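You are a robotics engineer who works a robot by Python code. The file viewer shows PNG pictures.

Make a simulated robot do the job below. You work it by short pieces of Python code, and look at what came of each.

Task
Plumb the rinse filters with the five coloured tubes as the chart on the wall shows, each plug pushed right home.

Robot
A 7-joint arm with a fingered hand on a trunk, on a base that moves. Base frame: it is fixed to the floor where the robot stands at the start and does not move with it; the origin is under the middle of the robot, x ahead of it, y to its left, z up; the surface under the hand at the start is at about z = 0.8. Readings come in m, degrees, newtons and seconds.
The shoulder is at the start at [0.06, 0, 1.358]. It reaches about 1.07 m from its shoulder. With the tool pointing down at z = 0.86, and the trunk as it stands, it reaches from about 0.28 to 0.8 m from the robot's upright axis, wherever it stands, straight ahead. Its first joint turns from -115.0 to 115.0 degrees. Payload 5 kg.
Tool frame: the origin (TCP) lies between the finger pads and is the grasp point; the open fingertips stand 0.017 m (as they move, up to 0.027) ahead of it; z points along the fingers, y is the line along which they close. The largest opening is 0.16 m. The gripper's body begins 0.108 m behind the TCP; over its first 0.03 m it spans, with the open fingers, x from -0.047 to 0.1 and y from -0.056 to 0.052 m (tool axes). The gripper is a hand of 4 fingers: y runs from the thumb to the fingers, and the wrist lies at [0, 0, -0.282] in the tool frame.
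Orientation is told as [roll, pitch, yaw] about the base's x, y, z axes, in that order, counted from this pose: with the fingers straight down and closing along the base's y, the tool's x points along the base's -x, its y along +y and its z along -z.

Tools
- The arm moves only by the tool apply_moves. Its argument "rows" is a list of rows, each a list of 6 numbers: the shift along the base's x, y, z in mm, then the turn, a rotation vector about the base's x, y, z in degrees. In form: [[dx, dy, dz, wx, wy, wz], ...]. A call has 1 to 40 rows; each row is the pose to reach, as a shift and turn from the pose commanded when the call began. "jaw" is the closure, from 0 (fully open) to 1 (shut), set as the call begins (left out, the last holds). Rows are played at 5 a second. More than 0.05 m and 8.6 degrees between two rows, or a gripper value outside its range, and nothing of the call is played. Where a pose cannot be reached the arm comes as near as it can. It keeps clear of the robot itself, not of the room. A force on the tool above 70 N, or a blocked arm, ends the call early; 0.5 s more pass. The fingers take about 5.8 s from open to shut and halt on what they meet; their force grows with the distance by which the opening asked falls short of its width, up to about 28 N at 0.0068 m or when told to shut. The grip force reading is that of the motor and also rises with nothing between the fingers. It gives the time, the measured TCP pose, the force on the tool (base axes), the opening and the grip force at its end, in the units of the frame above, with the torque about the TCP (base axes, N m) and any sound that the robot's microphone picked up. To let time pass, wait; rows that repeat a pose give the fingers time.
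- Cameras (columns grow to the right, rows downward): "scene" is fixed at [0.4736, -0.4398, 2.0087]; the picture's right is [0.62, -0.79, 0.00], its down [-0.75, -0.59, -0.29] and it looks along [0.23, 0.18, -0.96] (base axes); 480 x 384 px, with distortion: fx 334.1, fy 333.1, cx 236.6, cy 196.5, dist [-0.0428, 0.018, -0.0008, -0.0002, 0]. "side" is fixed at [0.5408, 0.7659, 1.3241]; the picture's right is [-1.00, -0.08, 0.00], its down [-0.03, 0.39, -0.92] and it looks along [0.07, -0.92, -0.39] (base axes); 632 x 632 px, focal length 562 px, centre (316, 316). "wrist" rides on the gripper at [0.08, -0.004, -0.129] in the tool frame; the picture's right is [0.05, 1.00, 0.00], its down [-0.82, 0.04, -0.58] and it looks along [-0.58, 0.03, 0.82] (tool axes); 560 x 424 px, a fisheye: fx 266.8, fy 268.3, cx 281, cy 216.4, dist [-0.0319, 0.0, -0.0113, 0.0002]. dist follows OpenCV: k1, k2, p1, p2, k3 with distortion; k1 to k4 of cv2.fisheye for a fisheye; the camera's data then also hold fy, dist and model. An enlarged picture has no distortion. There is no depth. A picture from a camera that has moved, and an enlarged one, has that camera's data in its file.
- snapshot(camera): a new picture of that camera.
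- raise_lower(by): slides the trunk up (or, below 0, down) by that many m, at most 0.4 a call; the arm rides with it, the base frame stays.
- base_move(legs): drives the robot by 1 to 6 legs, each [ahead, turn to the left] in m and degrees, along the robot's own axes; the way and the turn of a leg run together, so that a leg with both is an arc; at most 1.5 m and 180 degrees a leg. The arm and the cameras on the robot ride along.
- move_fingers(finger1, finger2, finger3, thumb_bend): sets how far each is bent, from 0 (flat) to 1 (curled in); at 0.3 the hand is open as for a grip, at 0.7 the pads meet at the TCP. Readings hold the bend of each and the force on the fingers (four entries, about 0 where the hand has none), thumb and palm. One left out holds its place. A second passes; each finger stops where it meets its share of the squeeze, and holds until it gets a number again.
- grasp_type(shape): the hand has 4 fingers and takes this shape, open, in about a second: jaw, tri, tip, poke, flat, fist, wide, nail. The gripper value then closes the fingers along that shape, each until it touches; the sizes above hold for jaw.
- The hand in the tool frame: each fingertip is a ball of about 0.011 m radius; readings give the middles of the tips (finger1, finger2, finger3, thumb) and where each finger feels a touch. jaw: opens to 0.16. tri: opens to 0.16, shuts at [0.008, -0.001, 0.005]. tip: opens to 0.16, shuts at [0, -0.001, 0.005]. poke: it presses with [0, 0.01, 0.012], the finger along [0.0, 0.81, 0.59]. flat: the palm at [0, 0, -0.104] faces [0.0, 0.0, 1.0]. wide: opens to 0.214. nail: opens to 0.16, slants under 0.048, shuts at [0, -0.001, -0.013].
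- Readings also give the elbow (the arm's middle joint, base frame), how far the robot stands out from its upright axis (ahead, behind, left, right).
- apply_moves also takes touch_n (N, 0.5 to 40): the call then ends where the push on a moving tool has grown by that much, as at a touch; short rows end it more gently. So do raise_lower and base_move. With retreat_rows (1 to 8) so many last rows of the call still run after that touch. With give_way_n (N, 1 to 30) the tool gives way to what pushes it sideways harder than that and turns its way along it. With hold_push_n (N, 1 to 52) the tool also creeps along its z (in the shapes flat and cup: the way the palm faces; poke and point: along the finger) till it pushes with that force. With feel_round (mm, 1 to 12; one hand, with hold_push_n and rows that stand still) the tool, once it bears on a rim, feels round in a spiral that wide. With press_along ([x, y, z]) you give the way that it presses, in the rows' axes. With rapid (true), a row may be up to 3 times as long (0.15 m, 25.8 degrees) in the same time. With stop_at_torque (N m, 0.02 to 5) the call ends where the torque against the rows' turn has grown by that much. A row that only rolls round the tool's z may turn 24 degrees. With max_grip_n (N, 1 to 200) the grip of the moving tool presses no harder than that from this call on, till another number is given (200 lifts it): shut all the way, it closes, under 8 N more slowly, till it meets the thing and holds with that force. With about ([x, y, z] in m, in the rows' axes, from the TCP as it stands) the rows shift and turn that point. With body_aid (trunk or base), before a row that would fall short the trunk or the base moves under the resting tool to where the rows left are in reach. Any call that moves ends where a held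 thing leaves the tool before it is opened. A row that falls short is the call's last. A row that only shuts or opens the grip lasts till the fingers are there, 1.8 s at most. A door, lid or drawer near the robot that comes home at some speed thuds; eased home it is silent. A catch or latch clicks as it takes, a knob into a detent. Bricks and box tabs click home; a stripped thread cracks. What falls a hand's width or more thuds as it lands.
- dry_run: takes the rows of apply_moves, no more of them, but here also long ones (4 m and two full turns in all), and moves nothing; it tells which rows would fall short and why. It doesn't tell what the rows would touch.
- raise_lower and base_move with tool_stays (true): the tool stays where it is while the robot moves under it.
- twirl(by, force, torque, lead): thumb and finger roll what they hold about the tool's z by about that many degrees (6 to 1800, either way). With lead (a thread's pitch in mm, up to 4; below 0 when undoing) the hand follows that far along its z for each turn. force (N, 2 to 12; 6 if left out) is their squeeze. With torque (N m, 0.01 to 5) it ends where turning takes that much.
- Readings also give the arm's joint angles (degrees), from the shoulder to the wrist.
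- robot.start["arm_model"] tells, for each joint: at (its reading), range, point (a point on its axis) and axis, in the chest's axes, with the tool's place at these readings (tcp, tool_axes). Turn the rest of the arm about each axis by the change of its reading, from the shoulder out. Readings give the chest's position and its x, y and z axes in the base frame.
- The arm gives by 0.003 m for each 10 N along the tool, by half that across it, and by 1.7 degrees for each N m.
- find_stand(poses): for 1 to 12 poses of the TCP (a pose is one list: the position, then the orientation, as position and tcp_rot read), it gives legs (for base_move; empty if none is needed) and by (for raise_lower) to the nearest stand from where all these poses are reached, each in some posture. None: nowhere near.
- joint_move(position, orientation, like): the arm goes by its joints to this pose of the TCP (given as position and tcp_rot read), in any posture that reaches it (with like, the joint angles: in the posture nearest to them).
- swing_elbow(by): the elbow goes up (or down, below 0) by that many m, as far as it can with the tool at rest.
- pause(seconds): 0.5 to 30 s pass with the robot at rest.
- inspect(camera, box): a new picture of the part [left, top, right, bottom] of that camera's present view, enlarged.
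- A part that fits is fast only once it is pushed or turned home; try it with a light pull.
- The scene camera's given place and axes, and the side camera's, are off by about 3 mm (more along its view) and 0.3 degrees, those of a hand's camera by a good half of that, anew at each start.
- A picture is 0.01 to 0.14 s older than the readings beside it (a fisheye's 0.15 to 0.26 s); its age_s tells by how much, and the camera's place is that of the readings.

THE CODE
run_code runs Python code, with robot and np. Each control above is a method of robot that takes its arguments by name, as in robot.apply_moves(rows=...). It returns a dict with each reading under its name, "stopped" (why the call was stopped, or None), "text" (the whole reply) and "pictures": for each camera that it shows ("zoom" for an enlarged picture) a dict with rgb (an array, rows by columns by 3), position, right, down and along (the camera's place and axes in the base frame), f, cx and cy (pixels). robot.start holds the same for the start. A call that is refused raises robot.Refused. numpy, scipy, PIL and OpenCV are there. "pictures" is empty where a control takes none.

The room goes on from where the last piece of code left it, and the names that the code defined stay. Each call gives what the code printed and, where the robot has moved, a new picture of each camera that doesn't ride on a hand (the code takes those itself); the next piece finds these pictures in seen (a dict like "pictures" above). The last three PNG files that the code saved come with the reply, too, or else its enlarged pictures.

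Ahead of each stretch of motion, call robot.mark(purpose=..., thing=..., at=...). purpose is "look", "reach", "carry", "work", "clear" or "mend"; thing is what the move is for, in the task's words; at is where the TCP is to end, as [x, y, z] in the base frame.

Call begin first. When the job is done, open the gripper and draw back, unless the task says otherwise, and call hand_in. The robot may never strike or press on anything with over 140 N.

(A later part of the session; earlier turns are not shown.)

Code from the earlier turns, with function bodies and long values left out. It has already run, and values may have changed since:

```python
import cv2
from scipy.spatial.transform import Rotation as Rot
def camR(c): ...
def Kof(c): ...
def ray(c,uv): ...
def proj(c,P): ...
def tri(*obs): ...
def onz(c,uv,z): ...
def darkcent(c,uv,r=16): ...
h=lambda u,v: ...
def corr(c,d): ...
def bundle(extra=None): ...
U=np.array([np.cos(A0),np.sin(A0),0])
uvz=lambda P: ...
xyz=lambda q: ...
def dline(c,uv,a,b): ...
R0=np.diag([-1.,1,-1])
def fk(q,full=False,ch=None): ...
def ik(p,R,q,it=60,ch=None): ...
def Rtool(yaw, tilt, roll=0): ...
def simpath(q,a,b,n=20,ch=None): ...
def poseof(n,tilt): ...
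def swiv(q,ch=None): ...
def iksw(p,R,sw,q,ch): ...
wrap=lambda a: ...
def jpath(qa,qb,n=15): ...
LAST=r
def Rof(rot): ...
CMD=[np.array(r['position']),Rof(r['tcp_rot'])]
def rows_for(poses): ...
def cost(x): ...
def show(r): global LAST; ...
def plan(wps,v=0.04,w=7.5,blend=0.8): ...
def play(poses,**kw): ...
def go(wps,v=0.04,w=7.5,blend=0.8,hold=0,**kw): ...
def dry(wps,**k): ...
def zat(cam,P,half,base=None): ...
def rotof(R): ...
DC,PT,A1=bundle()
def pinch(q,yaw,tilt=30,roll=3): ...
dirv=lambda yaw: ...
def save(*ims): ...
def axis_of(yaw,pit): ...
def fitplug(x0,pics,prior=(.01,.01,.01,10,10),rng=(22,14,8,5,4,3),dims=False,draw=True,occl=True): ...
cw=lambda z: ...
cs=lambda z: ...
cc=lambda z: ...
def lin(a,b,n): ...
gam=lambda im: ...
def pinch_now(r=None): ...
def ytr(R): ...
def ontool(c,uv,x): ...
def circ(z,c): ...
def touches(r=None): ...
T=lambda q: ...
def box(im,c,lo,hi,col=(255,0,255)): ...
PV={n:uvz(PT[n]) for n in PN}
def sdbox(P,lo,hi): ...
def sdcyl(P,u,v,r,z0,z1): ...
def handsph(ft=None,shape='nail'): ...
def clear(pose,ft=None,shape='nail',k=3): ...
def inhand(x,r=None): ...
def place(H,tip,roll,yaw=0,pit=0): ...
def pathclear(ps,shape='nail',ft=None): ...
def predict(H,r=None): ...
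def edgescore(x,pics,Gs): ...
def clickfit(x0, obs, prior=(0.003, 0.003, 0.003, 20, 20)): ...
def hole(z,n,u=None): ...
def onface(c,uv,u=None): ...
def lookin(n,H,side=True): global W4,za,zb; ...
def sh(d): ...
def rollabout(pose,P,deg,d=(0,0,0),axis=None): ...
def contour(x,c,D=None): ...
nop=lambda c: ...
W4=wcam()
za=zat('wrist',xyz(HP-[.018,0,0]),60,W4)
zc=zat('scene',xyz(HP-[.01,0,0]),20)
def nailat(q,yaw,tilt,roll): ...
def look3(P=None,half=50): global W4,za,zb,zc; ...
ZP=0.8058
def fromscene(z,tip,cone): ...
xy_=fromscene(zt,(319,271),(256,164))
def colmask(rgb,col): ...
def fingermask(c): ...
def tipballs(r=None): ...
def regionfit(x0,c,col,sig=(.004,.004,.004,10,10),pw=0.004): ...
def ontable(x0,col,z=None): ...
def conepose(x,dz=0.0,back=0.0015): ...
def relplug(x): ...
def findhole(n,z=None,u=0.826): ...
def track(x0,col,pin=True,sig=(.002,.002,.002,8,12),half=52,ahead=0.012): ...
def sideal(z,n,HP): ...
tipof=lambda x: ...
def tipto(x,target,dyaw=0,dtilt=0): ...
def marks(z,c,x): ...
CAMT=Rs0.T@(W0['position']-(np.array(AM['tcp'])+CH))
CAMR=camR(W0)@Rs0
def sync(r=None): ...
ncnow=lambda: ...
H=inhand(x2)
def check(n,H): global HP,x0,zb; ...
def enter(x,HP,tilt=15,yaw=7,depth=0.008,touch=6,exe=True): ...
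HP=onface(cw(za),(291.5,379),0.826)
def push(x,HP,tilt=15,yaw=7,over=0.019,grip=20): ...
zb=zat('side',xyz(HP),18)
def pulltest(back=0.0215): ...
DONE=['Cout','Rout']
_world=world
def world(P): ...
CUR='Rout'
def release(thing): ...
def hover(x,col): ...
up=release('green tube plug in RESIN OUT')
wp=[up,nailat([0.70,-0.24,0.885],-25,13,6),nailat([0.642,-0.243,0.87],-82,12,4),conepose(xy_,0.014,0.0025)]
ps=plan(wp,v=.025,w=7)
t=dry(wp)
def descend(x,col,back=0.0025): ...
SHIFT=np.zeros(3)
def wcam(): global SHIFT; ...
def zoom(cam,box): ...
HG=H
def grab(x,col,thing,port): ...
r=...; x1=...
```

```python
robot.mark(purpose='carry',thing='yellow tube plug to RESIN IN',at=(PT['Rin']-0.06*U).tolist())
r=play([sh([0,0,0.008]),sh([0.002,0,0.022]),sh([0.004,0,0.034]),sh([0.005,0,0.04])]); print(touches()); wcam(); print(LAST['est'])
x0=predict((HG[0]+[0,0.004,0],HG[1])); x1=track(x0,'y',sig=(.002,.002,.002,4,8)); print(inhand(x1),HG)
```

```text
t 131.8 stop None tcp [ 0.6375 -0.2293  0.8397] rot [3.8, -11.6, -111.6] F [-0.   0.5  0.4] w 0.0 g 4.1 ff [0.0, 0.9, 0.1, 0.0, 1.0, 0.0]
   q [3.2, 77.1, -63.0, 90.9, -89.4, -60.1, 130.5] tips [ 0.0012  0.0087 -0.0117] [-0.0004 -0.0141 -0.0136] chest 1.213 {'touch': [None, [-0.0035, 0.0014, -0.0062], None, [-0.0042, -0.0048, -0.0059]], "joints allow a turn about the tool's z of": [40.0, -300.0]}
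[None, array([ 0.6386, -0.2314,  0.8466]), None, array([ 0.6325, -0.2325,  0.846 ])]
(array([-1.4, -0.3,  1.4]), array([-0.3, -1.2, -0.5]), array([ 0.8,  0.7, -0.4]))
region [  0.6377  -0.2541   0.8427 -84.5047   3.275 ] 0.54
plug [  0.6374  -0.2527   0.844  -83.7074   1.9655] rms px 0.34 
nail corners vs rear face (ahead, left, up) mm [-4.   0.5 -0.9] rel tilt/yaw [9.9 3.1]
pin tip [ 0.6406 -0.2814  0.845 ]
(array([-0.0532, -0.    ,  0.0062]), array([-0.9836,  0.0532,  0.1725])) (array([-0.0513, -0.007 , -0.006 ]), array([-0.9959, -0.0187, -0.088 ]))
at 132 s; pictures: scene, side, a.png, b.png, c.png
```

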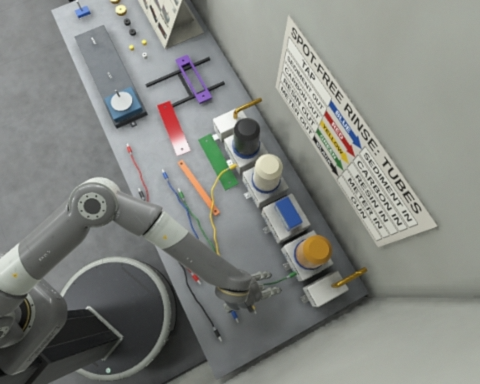

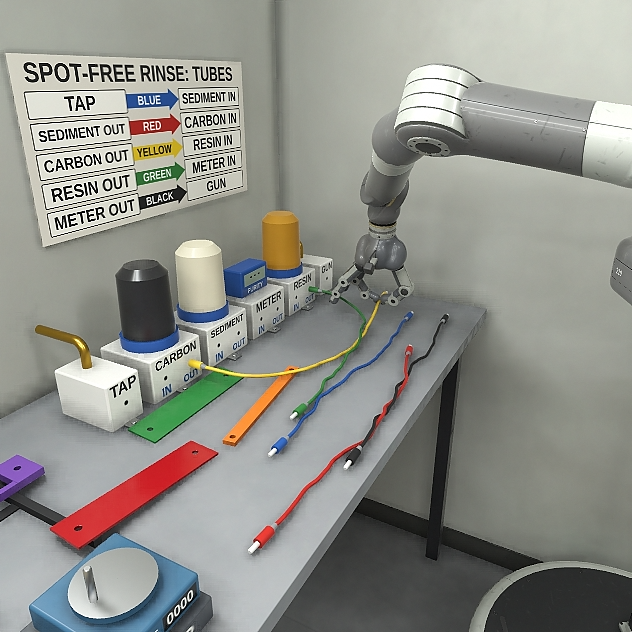

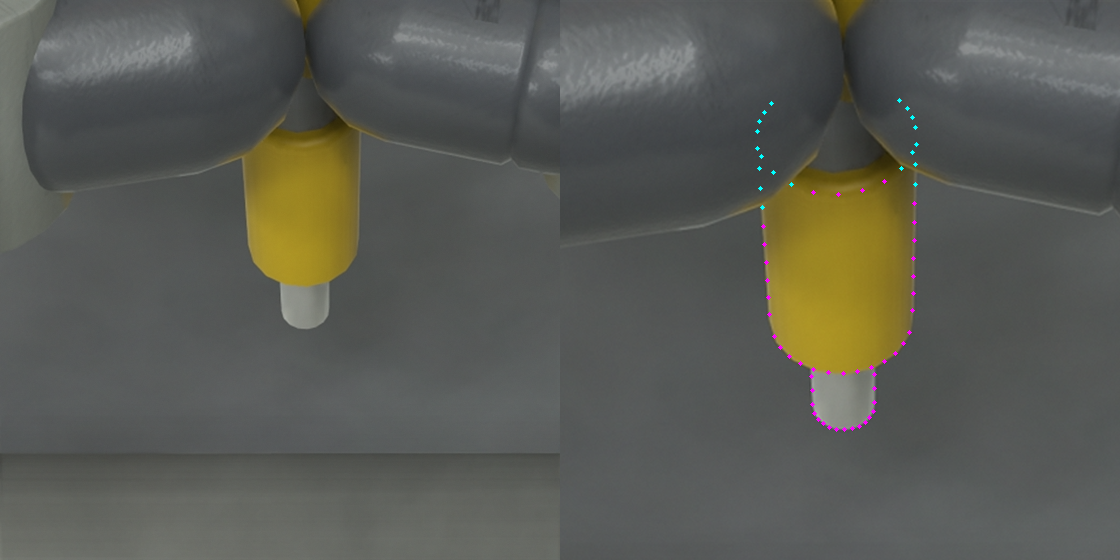

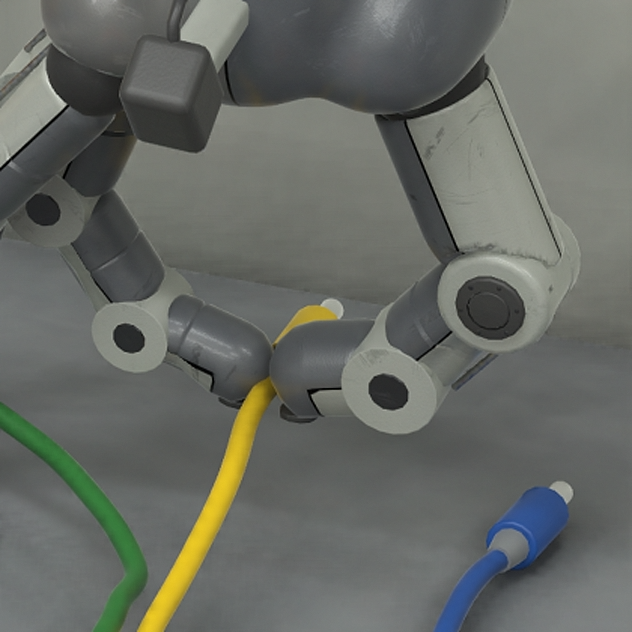

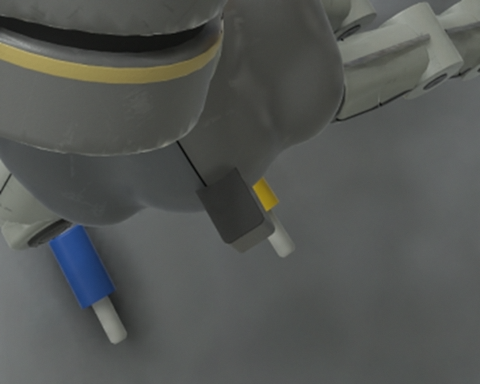

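```python
def tipat(H,q,yaw,tilt,roll):
    R=Rtool(yaw,tilt,roll); return (xyz(q)-R@H[0],R)
def arrive(n,H,col,sig=(.002,.002,.003,6,10)):
    global zb,HP
    wcam(); x0=predict(H); look3(x0[:3]+[0.014,0,0],54); c=cw(za); HP=findhole(n)
    xi=regionfit(x0,c,col,sig); x,i1=fitplug(xi,[c],prior=(.002,.002,.002,6,6),rng=(16,10,6,4,3))
    # slide along the line of sight until the cone lies in the nails' gap
    R=Rof(LAST['tcp_rot']); o=uvz(c['position']); a=uvz(axis_of(x[3],x[4])); best=[]
    for k in np.linspace(.95,1.05,201):
        C=o+(x[:3]-o)*k; ct=R.T@(xyz(C)-LAST['position']); at=R.T@xyz(a); best.append((abs((ct+at*(-0.005-ct[0])/at[0])[2]-ZC),k))
    k=min(best)[1]; xs=np.r_[o+(x[:3]-o)*k,x[3:]]; print('depth factor',round(k,4))
    x,i1=fitplug(xs,[c],prior=(.0001,.002,.002,6,6),rng=(8,5,4,3))
    relplug(x); print('tip-hole',tipof(x)-HP,LAST['est'])
    zb=zat('side',xyz(tipof(x)),18); save(marks(za,c,x),marks(zb,sideal(zb,n,HP),x),zc); return x
ZC=-0.0026
H=inhand(x1); CUR='Rin'
wp=[tipat(H,[0.665,-0.265,0.885],-70,10,3),tipat(H,[0.765,-0.185,0.885],-18,8,3),tipat(H,PV['Rin']+[-0.008,0,-0.003],2,7,3)]
ps=plan(wp,v=.02,w=6); print(pathclear(ps)); t=dry(wp); print(t)
if t.startswith('every') and pathclear(ps)[0]>4:
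    r=play(ps+[ps[-1]],jaw=1.0,max_grip_n=14); print(touches()); x1=arrive('Rin',H,'y')
```

```text
(18.4, 'th-plug')
every row is in reach

t 135.9 stop None tcp [ 0.7685 -0.1674  0.8344] rot [3.3, -7.3, -22.8] F [ 0.7  1.  -0.3] w 0.0 g 4.9 ff [0.0, 0.8, 0.0, 0.0, 1.8, 0.0]
   q [17.3, 80.5, -54.8, 59.0, -89.0, -75.0, 62.8] tips [-0.0001  0.0092 -0.0101] [-0.0004 -0.0141 -0.0136] chest 1.2136 {'touch': [None, [-0.0042, 0.0012, -0.0074], None, [-0.0035, -0.0043, -0.0078]], "joints allow a turn about the tool's z of": [110.0, -230.0]}
[None, array([ 0.7717, -0.1666,  0.8423]), None, array([ 0.7711, -0.1721,  0.8423])]
hole [ 0.826  -0.1637  0.8374] score 0.71 px [316.3282 349.7765]
region [ 0.7966 -0.17    0.8361  1.1459  1.0234] 0.56
plug [ 0.7961 -0.1699  0.8367  1.0603  0.122 ] rms px 0.30 
depth factor 0.9855
plug [ 0.7943 -0.1701  0.8381  1.1967 -0.2062] rms px 0.27 
nail corners vs rear face (ahead, left, up) mm [-4.3  0.6 -1.3] rel tilt/yaw [ 7.4 -0.6]
tip-hole [-0.0029 -0.0058  0.0007] (array([ 0.1, -1.2,  1. ]), array([-0.8,  0.5, -0.8]), array([ 0.3,  0.3, -0.1]))
at 136 s; pictures: scene, side, a.png, b.png, c.png
```

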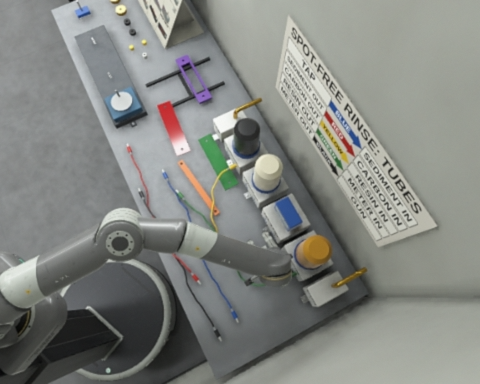

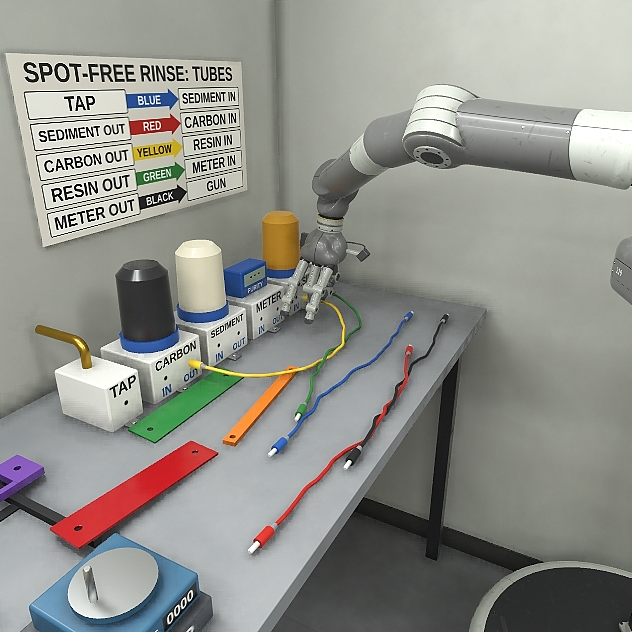

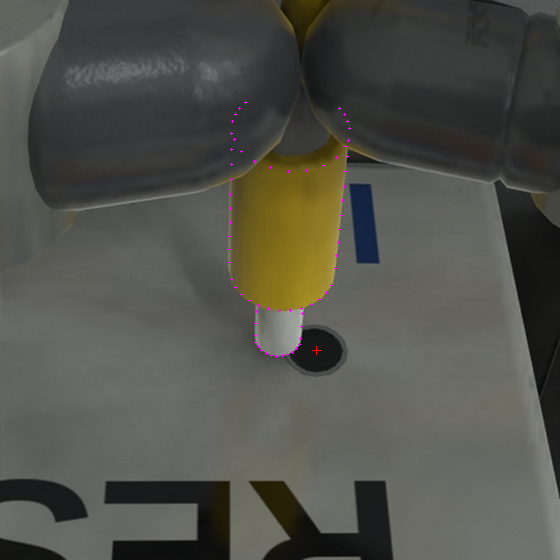

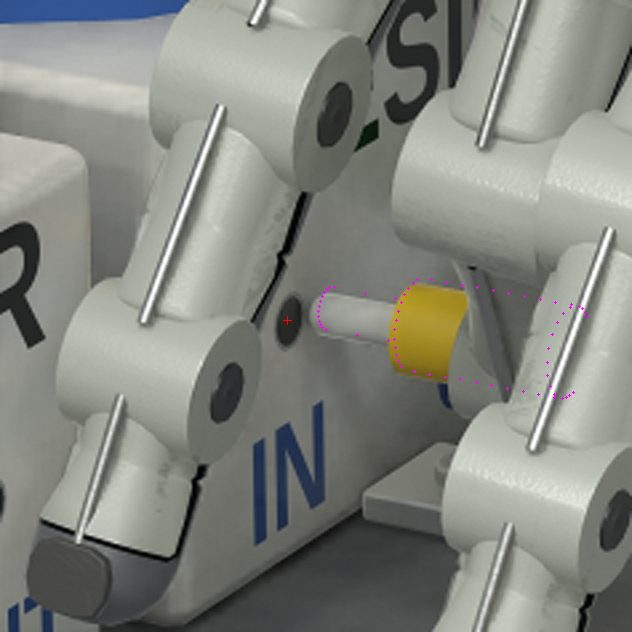

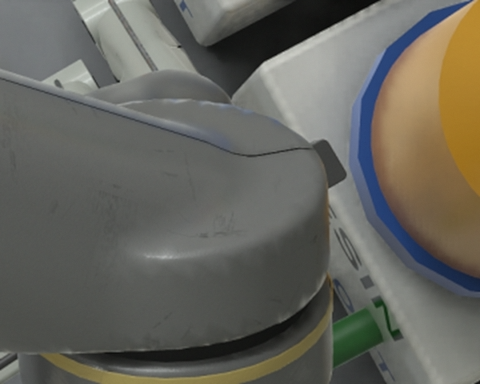

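```python
def alongray(x,du):
    o=uvz(cw(za)['position']); d=x[:3]-o; return np.r_[x[:3]+d*du/d[0],x[3:]]
def enter(x,HP,tilt=15,yaw=7,roll=None,depth=0.009,touch=7,exe=True):
    sync(); tip=tipof(x); a=uvz(axis_of(x[3],x[4])); Lg=0.047; grip=tip-a*Lg; y0,t0,r0=ytr(CMD[1]); ps=[]; roll=r0 if roll is None else roll
    d0=tip[0]-HP[0]; lat=np.linalg.norm(tip[1:]-HP[1:])
    steps=[(-0.001,1),(0.001,1),(0.003,1),(0.004,0.6),(0.005,0.25),(0.007,0.0),(depth,0)]
    if d0<-0.0045 or lat>0.002: steps=[(min((d0-0.001)/2,-0.002),1)]+steps
    for dep,k in steps:
        aa=np.array([a[0],a[1]*k,a[2]*k]); aa/=np.linalg.norm(aa); g=HP+[dep,0,0]-aa*Lg
        f=np.clip((dep-0.003)/(depth-0.003),0,1); R=Rtool(y0+(yaw-y0)*f,t0+(tilt-t0)*f,r0+(roll-r0)*f)
        ps.append((xyz(g)-R@CMD[1].T@(xyz(grip)-CMD[0]),R))
    if lat>0.004: ps=lin(CMD,ps[0],2)[:1]+ps
    print(pathclear(ps),clear((ps[-1][0]+U*(0.018-depth),ps[-1][1])))
    if exe: r=play(ps,touch_n=touch); print(touches()); return r
def inport(n,col):
    global zb,HP
    look3(HP-[.016,0,0],52); c=cw(za); HP=findhole(n); R=Rof(LAST['tcp_rot']); ft=np.array(LAST['fingertips'])
    g=uvz(LAST['position']+R@[-0.005,(ft[1,1]+ft[3,1])/2+.0003,ZC]); a=(HP-g)/np.linalg.norm(HP-g); C=g+a*0.0175
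    x0=np.r_[C,np.degrees(np.arctan2(a[1],a[0])),np.degrees(np.arcsin(a[2]))]; print('from grip and hole',x0)
    x,i1=fitplug(x0,[nop(c)],prior=(.002,.001,.0001,2,.5),rng=(16,10,6,4,3)); relplug(x); print('tip-hole',tipof(x)-HP)
    zb=zat('side',xyz(HP-[.01,0,0]),18); save(marks(za,nop(c),x),marks(zb,nop(sideal(zb,n,HP)),x),zc); return x
x1=alongray(x1,0.001); print(tipof(x1)-HP)
robot.mark(purpose='work',thing='yellow tube plug into RESIN IN',at=(PT['Rin']-0.034*U).tolist())
r=enter(x1,HP,tilt=11,yaw=4); x2=inport('Rin','y')
```

```text
[-0.0019 -0.0057 -0.0003]
(12.1, 'f3-block') [('f3-block', 3.1), ('fin-can', 11.3), ('th-plug', 14.4)]
t 138.2 stop None tcp [ 0.7777 -0.1614  0.8345] rot [3.3, -11.1, -20.8] F [-5.  -0.1 -1.1] w 0.0 g 8.6 ff [0.0, 1.7, 0.0, 0.1, 4.4, 0.1]
   q [16.1, 79.7, -54.2, 62.1, -86.6, -71.0, 56.0] tips [-0.0005  0.0094 -0.0109] [-0.0004 -0.0141 -0.0136] chest 1.2136 {'touch': [None, [-0.0026, 0.0003, -0.0072], None, [-0.0048, -0.0049, -0.0035]], "joints allow a turn about the tool's z of": [110.0, -230.0]}
[None, array([ 0.7789, -0.1614,  0.8421]), None, array([ 0.7821, -0.1662,  0.8386])]
hole [ 0.826  -0.1631  0.8373] score 0.46 px [279.8104 341.6484]
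from grip and hole [ 0.8001 -0.1633  0.8376  0.3001 -0.8335]
plug [ 0.8025 -0.1636  0.8376  0.9866 -0.7199] rms px 0.46 
nail corners vs rear face (ahead, left, up) mm [-3.7  0.9 -1.2] rel tilt/yaw [11.6 -3.3]
tip-hole [0.0053 0.     0.    ]
at 138 s; pictures: scene, side, a.png, b.png, c.png
```

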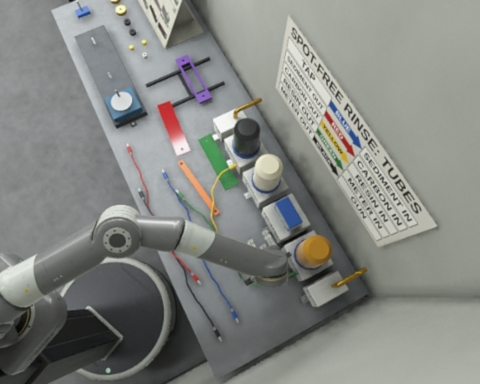

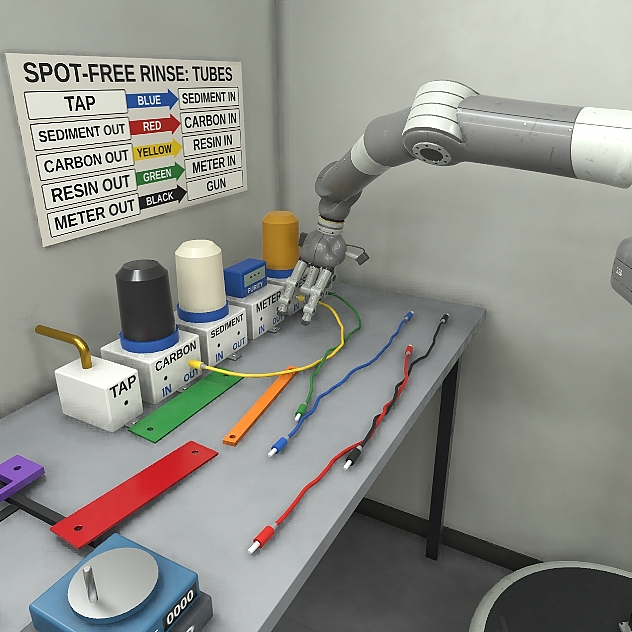

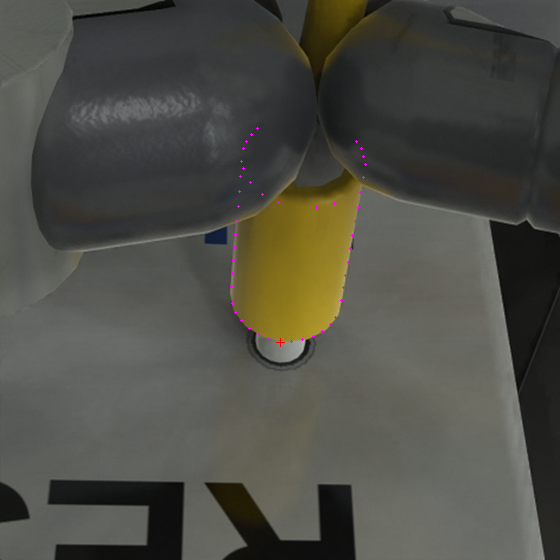

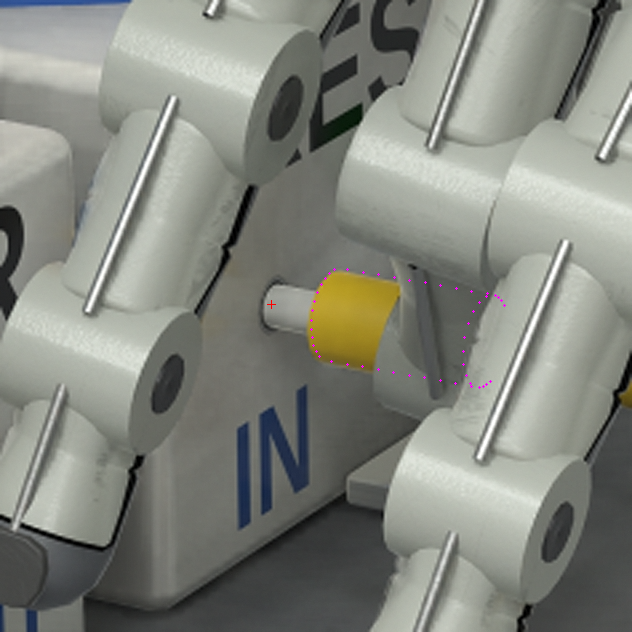

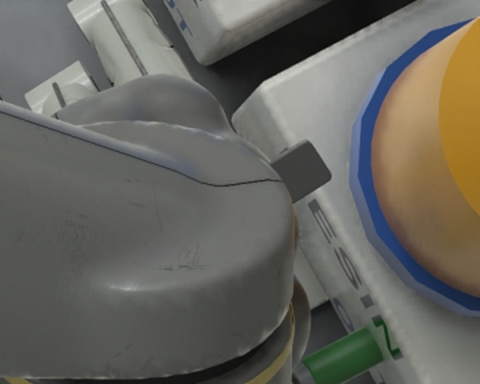

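```python
def home(x,**k):
    r=push(x,HP,**k); F=-uvz(r['wrist_force'])[0]
    if r.get('heard'):
        im=pulltest(F/2300+0.003); DONE.append(CUR); return im
    look3(HP-[.02,0,0],52); save(za,zat('side',xyz(HP),18),zc); return None
im=home(x2,tilt=13,yaw=6,over=0.018)
if im is not None:
    zs=zoom('side',[260,330,400,470]); zt=zoom('scene',[140,150,240,230])
    save(im,zs,cv2.resize(zt['rgb'],None,fx=2,fy=2,interpolation=cv2.INTER_CUBIC))
```

```text
rear off [-0.0007  0.0006] to go 0.01067530178328524 [('f3-block', 6.0), ('th-plug', 13.3), ('fin-can', 14.4)]
t 141.0 stop None tcp [ 0.7915 -0.1643  0.8322] rot [3.1, -12.3, -18.8] F [-38.6   3.2   2.5] w 0.0 g 19.9 ff [0.0, 23.2, 0.0, 0.0, 23.7, 0.1]
   q [18.2, 81.4, -53.7, 57.2, -86.7, -71.1, 56.2] tips [ 0.0001  0.0097 -0.011 ] [-0.0005 -0.0118 -0.0143] chest 1.2143 {'touch': [None, [0.0007, 0.0027, -0.0085], None, [-0.0052, -0.0045, -0.0045]], "joints allow a turn about the tool's z of": [110.0, -230.0], 'heard': 'snap'}
[None, array([ 0.7888, -0.1623,  0.8405]), None, array([ 0.7961, -0.1686,  0.8375])]
t 142.2 stop None tcp [ 0.7881 -0.1624  0.8333] rot [3.2, -13.2, -18.8] F [-2.2 -1.4  0.2] w 0.0 g 19.8 ff [0.1, 4.2, 0.0, 0.0, 10.9, 0.0]
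   q [16.8, 80.0, -53.6, 61.2, -85.7, -69.6, 53.0] tips [ 0.0001  0.0092 -0.0105] [-0.0002 -0.014  -0.0126] chest 1.2124 {'touch': [None, [-0.004, 0.0006, -0.0055], None, [-0.0048, -0.0055, -0.0041]], "joints allow a turn about the tool's z of": [110.0, -230.0]}
at 142 s; pictures: scene, side, a.png, b.png, c.png
```

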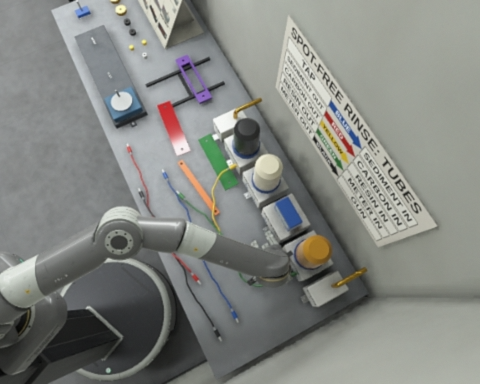

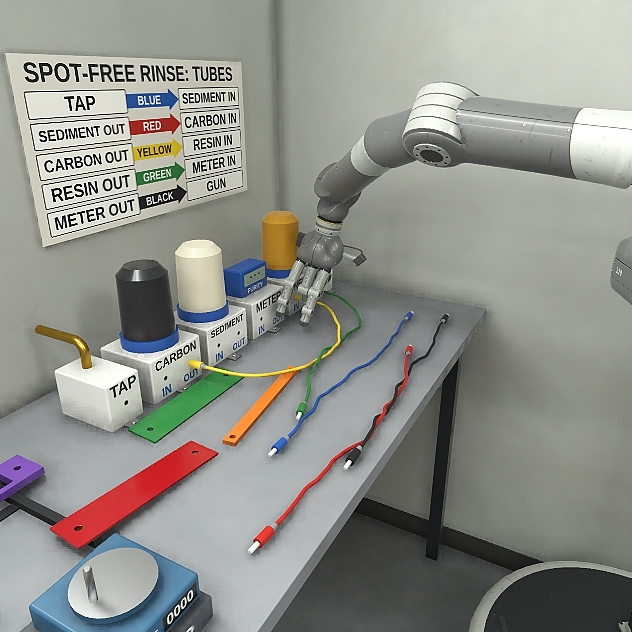

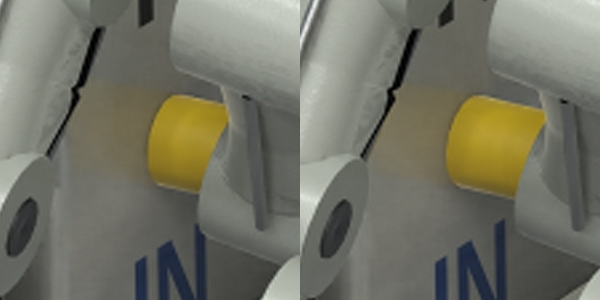

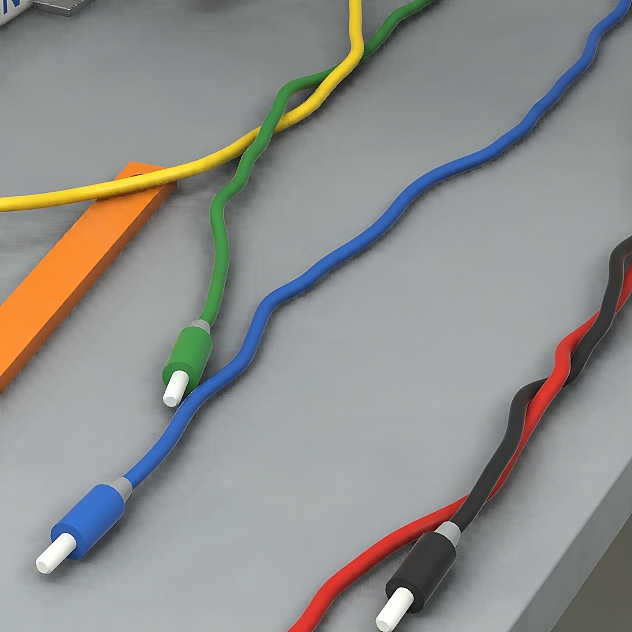

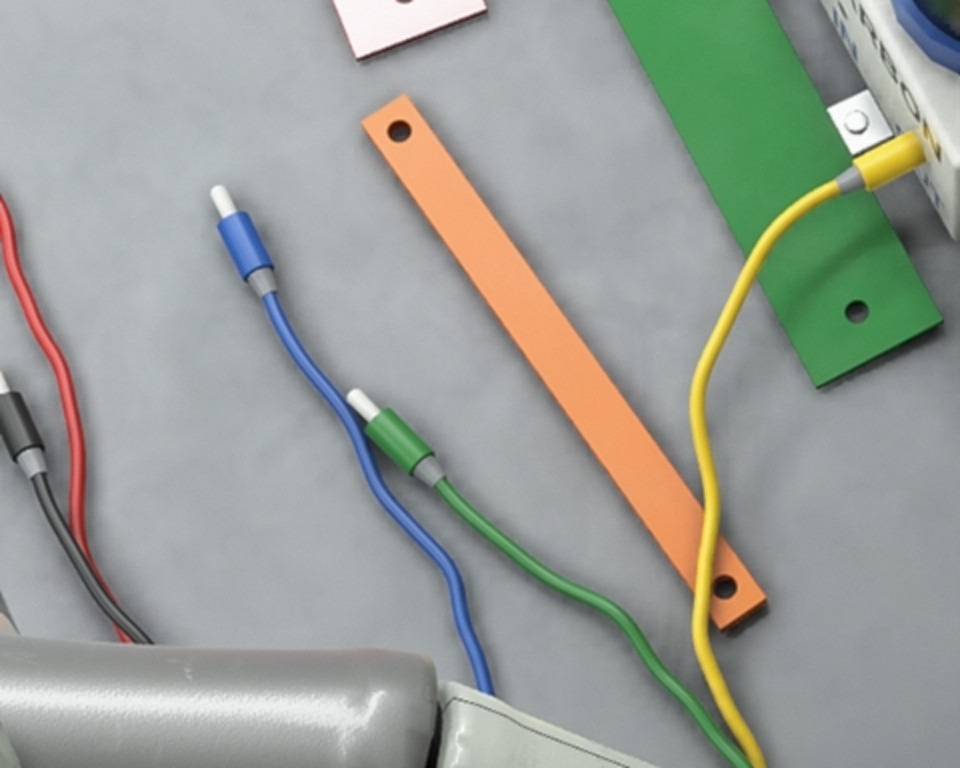

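```python
xg=fromscene(zt,(351/2-.25,392/2-.25),(439/2-.25,482/2-.25)); print(xg)
def topview(pics,u0=0.40,u1=0.84,v0=-0.42,v1=0.58,res=1100,z=0.803,poses=()):
    vs=np.arange(v1,v0,-1/res); us=np.arange(u1,u0,-1/res); Vv,Uu=np.meshgrid(vs,us); P=xyz(np.c_[Uu.ravel(),Vv.ravel(),np.full(Uu.size,z)]); outs=[]
    for c in pics:
        uv=proj(c,P).reshape(*Uu.shape,2).astype(np.float32); im=cv2.remap(np.ascontiguousarray(c['rgb']),uv[...,0],uv[...,1],cv2.INTER_CUBIC)
        px=lambda u,v:(int((v1-v)*res),int((u1-u)*res))
        for u in np.arange(np.ceil(u0*10)/10,u1,0.1): cv2.line(im,px(u,v1),px(u,v0),(0,255,255),1); cv2.putText(im,'%.1f'%u,px(u,v1),0,.45,(0,255,255))
        for v in np.arange(np.ceil(v0*10)/10,v1,0.1): cv2.line(im,px(u0,v),px(u1,v),(0,255,255),1); cv2.putText(im,'%.1f'%v,px(u0+.003,v),0,.45,(0,255,255))
        for pose in poses:
            for nm,q,rad in handsph(FTO):
                p=uvz(pose[0]+pose[1]@q)
                if p[2]-rad<0.83: cv2.circle(im,px(p[0],p[1]),int(min(rad,.0135)*res),(255,0,255),1); cv2.putText(im,'%d'%((p[2]-rad-.8)*1e3),px(p[0]-.003,p[1]+.005),0,.4,(255,255,255))
        outs.append(im)
    return np.vstack(outs)
FTO=np.array([[0.03,0.124,-0.014],[0,0.02,-0.0115],[-0.03,0.124,-0.014],[0,-0.0225,-0.0138]])
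def shifted(x,left):
    return np.r_[x[:3]+left*dirv(x[3]+90),x[3:]]
zs=zoom('side',[200,280,460,540])
save(topview([cc(zt),cs(zs)],0.42,0.76,0.0,0.42,1700,poses=[conepose(shifted(xg,-0.006),-0.002)]))
```

```text
len 0.052211995382860546
[  0.5927   0.2126   0.8058 107.0089   0.    ]
at 142 s; pictures: a.png
```

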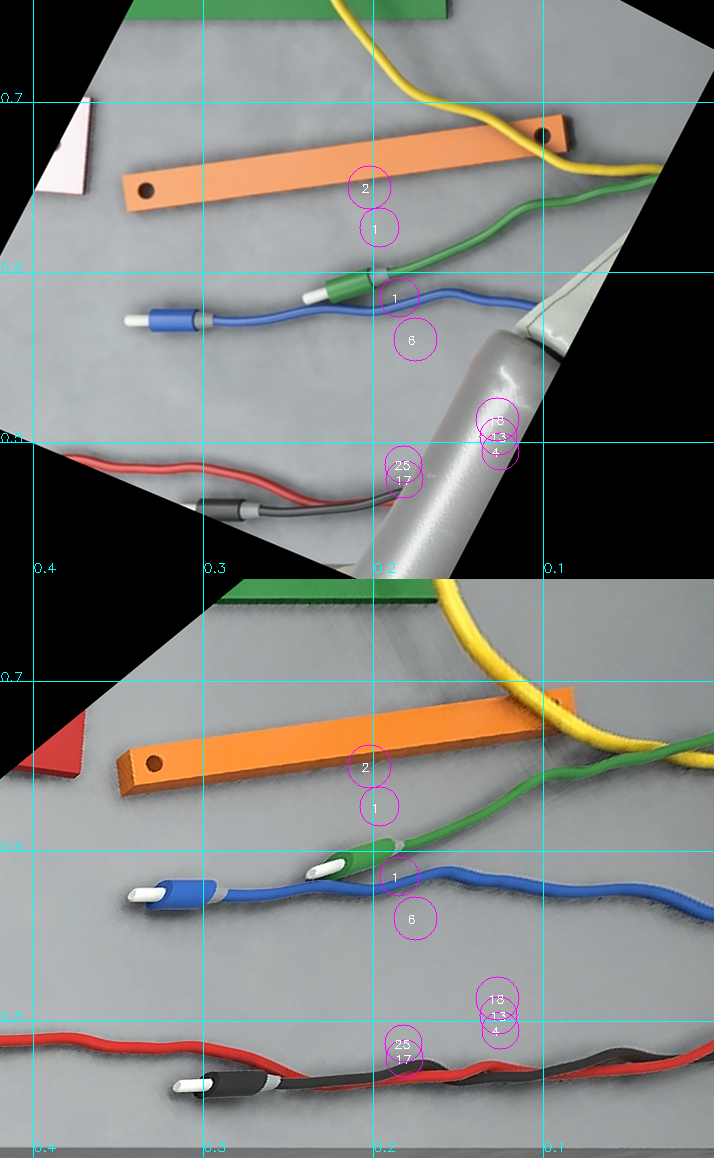

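```python
r=play([sh([-0.0028,0,0])])
up=release('yellow tube plug in RESIN IN'); CUR=None
robot.mark(purpose='reach',thing='left plug of the green tube',at=xyz(xg[:3]).tolist())
wp=[up,nailat([0.70,-0.03,0.89],45,12,4),nailat([0.61,0.18,0.855],102,12,3.5),conepose(shifted(xg,-0.005),0.014,0.002)]
ps=plan(wp,v=.035,w=7); print(pathclear(ps[2:])); t=dry(wp); print(t)
if t.startswith('every'):
    r=play(ps+[ps[-1]]); x1=hover(xg,'g')
```

```text
t 142.9 stop None tcp [ 0.7882 -0.1608  0.8334] rot [3.2, -13.2, -18.9] F [ 2.6 -2.1  0.8] w 0.0 g 9.9 ff [0.0, 0.5, 0.1, 0.1, 7.6, 0.0]
   q [16.5, 79.7, -53.6, 61.9, -85.5, -69.5, 52.6] tips [ 0.0001  0.0092 -0.0105] [-0.0002 -0.014  -0.0126] chest 1.2124 {'touch': [None, [-0.0048, 0.0009, -0.0064], None, [-0.0062, -0.0047, -0.0046]], "joints allow a turn about the tool's z of": [120.0, -230.0]}
t 143.9 stop None tcp [ 0.7855 -0.1606  0.8327] rot [3.2, -13.1, -18.6] F [ 0.2  1.3 -0.1] w 0.017 g 0.0 ff [0.0, 0.1, 0.1, 0.0, 0.0, 0.0]
   q [16.4, 79.7, -53.5, 62.1, -85.5, -69.5, 52.2] tips [-0.0005  0.0193 -0.0118] [ 0.     -0.0227 -0.0138] chest 1.2124 {'mean force': [0.53, -1.04, 0.32], "joints allow a turn about the tool's z of": [120.0, -230.0]}
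(32.8, 'th-plug')
every row is in reach

t 147.9 stop None tcp [0.5989 0.1925 0.8172] rot [3.6, -11.6, 82.0] F [-0.1  0.1  1. ] w 0.0174 g 0.0 ff [0.0, 0.0, 0.0, 0.0, 0.1, 0.0]
   q [-20.7, 69.1, -48.4, 91.2, -89.6, -73.2, -28.6] tips [-0.0005  0.0193 -0.0118] [ 0.     -0.0227 -0.0138] chest 1.2114 {"joints allow a turn about the tool's z of": [200.0, -140.0]}
region [  0.5951   0.2125   0.8054 109.2937  -0.6417] 0.67
plug [  0.5951   0.2127   0.8054 108.8176  -0.8106] rms px 0.63 
nail corners vs rear face (ahead, left, up) mm [ 0.4 -0.4 13.6] rel tilt/yaw [12.5  1.8]
at 148 s; pictures: scene, side, a.png, b.png, c.png
```

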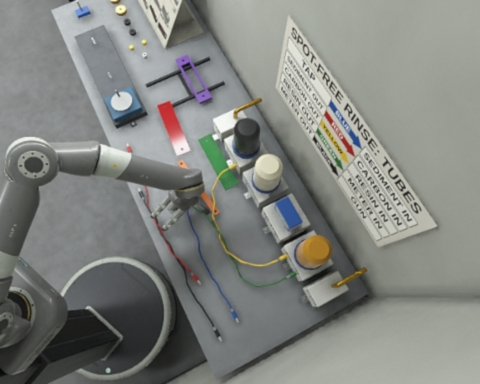

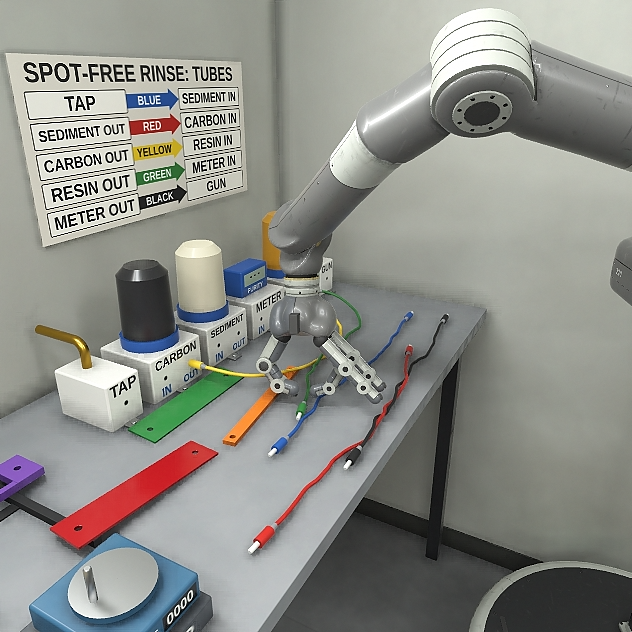

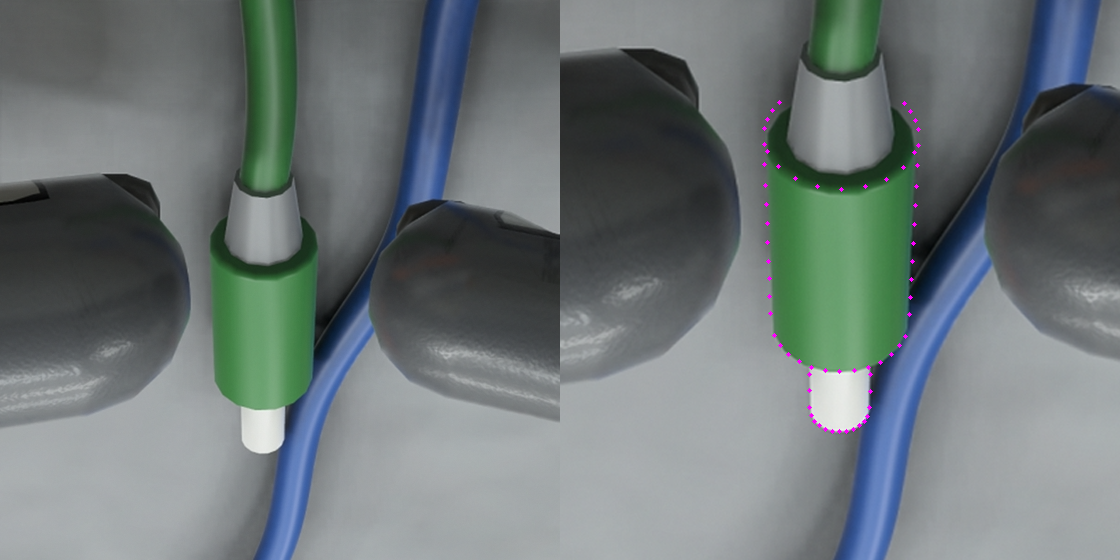

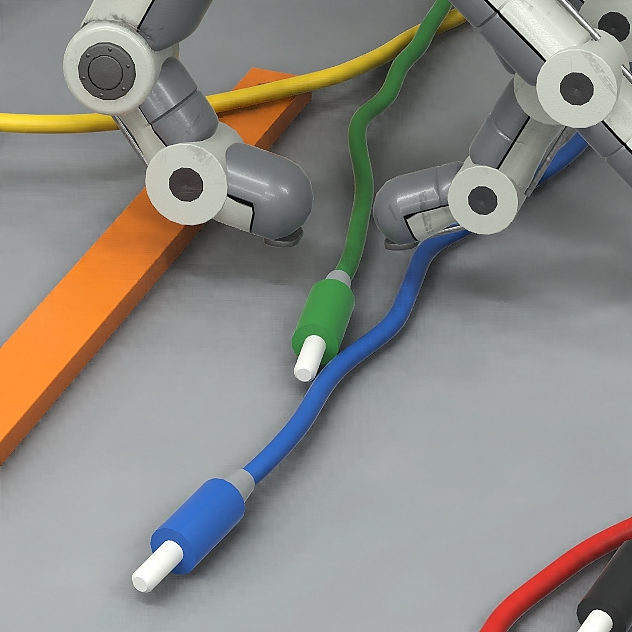

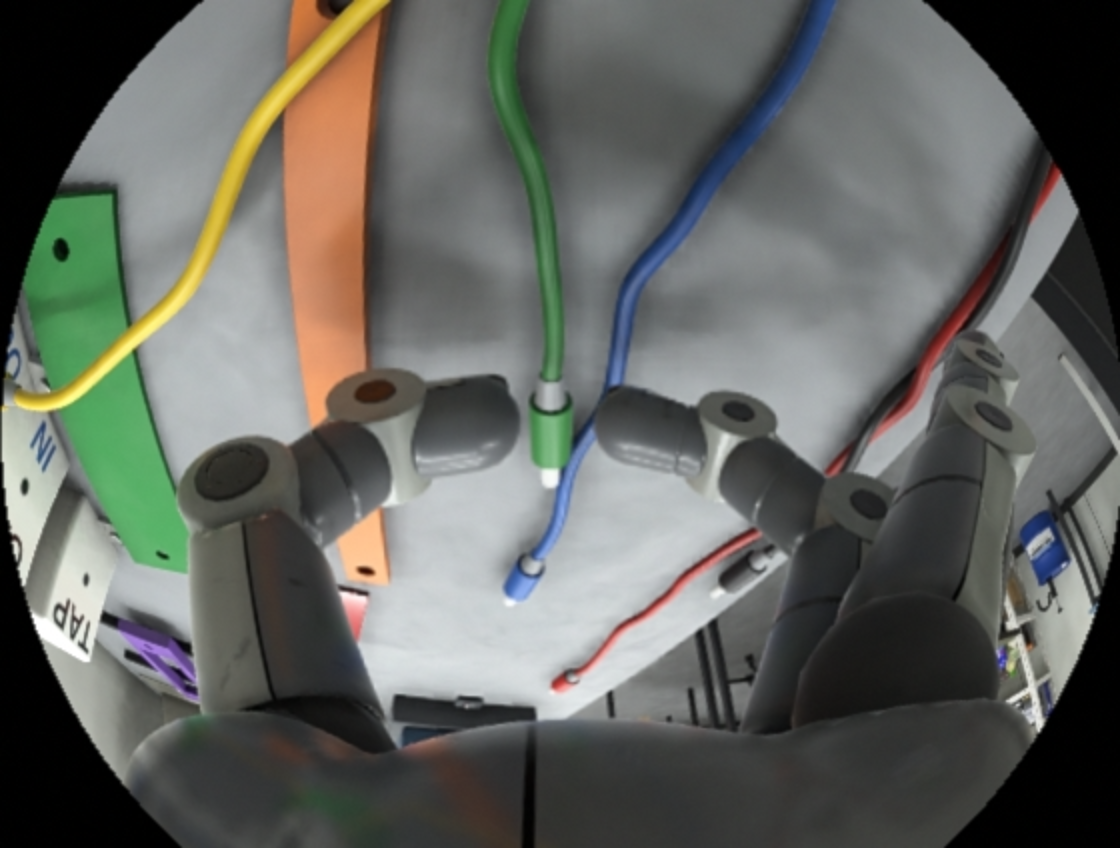

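```python
x1[3]=107.5
sync(); A=conepose(shifted(x1,-0.006),0.006,0.002); A2=conepose(shifted(x1,-0.0125),0.0035,0.002); B=conepose(shifted(x1,-0.0125),-0.005,0.002)
r=play(lin(CMD,A,2)+lin(A,A2,2)+lin(A2,B,4),touch_n=3); print(touches())
def attable(x,col):
    look3(x[:3]-0.010*dirv(x[3]),56); c=cw(za)
    xi=regionfit(np.r_[x[:2],ZP,x[3],0],c,col,(.003,.003,.0002,6,.5))
    x,i1=fitplug(xi,[c],prior=(.003,.003,.0001,5,.3),rng=(14,10,7,5,4,3)); relplug(x); save(np.hstack([za['rgb'],i1]),zb,zc); return x
x1=attable(x1,'g')
```

```text
t 150.0 stop stopped in row 8: the force on the tool changed by as much as was asked; the commanded pose now lies on the row's line, as far along as the tool got tcp [0.6118 0.1923 0.8049] rot [3.7, -12.3, 82.4] F [0.  0.4 1.9] w 0.0172 g 0.1 ff [0.0, 0.0, 0.0, 0.0, 1.5, 0.0]
   q [-18.4, 71.1, -47.2, 87.6, -89.3, -73.6, -28.3] tips [-0.0005  0.0193 -0.0118] [ 0.     -0.0227 -0.0138] chest 1.2114 {'touch': [None, None, None, [0.0032, -0.0446, -0.0068]], "joints allow a turn about the tool's z of": [200.0, -140.0], 'stopped in row 8': "the force on the tool changed by as much as was asked; the commanded pose now lies on the row's line, as far along as the tool got"}
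[None, None, None, array([0.6567, 0.2025, 0.8076])]
region [  0.5961   0.2146   0.8057 108.2833  -0.1356] 0.64
plug [  0.5961   0.2149   0.8057 108.4641  -0.2722] rms px 0.38 
nail corners vs rear face (ahead, left, up) mm [ -5. -11.   1.] rel tilt/yaw [12.7  1. ]
at 150 s; pictures: scene, side, a.png, b.png, c.png
```

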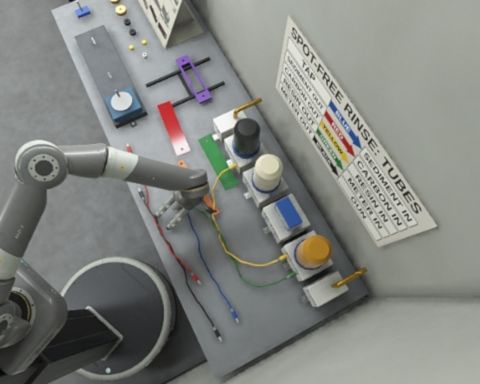

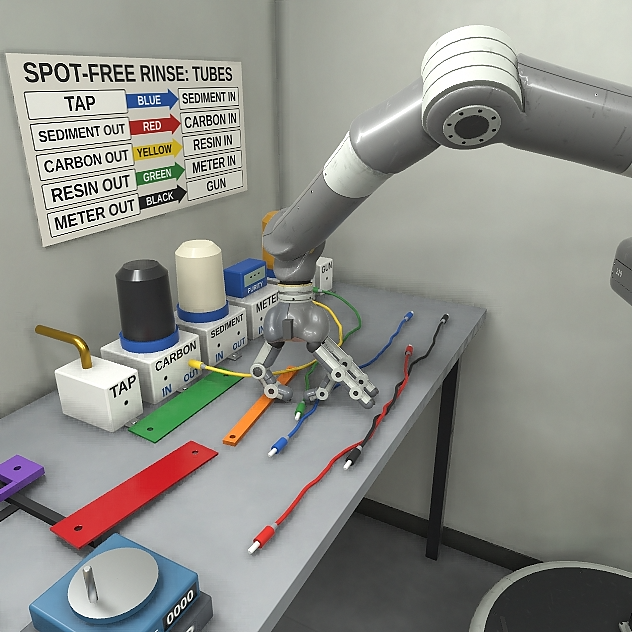

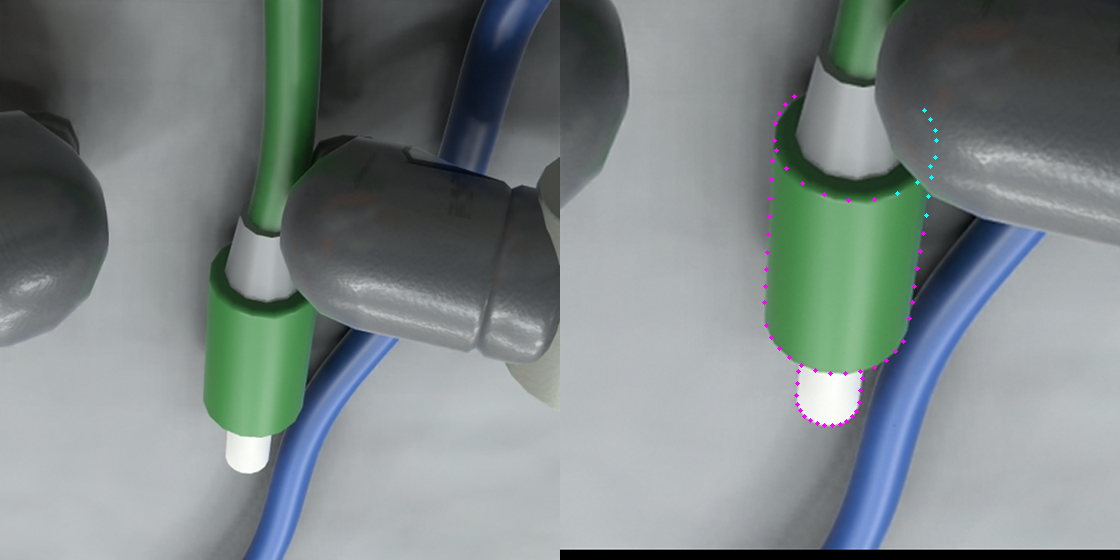

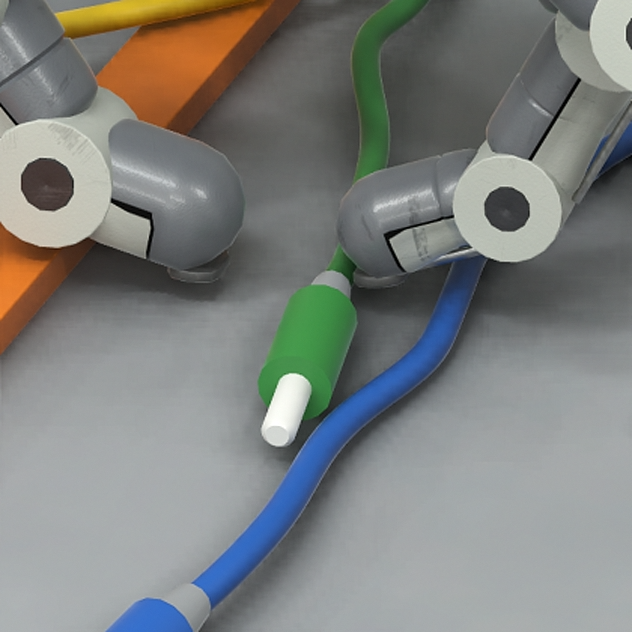

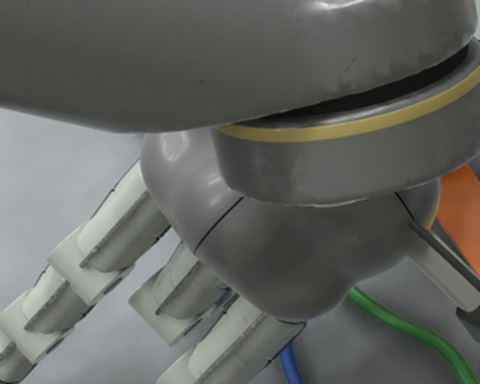

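```python
TILT,ROLL=10,2.7; x1[3]=108
sync(); A=conepose(shifted(x1,-0.0055),0.0008,0.002); B=conepose(shifted(x1,-0.004),-0.003,0.002)
r=play(lin(CMD,A,2)+lin(A,B,2),touch_n=3); print(touches())
x1=attable(x1,'g')
```

```text
t 151.5 stop stopped in row 4: the force on the tool changed by as much as was asked; the commanded pose now lies on the row's line, as far along as the tool got tcp [0.6042 0.194  0.8025] rot [2.6, -10.0, 83.3] F [-1.   0.2  2.8] w 0.0176 g 0.0 ff [0.0, 0.0, 0.0, 0.1, 1.2, 0.1]
   q [-21.3, 70.8, -48.3, 90.5, -89.3, -70.6, -30.2] tips [-0.0005  0.0193 -0.0118] [ 0.     -0.0227 -0.0138] chest 1.2114 {'touch': [None, None, None, [0.0029, -0.0508, -0.0079]], "joints allow a turn about the tool's z of": [200.0, -140.0], 'stopped in row 4': "the force on the tool changed by as much as was asked; the commanded pose now lies on the row's line, as far along as the tool got"}
[None, None, None, array([0.655 , 0.2061, 0.8073])]
region [  0.596    0.2155   0.8056 108.4472  -0.1527] 0.79
plug [  0.596    0.2156   0.8055 108.3512  -0.221 ] rms px 0.51 
nail corners vs rear face (ahead, left, up) mm [-2.3 -4.1 -1.2] rel tilt/yaw [10.2  0.5]
at 152 s; pictures: scene, side, a.png, b.png, c.png
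```

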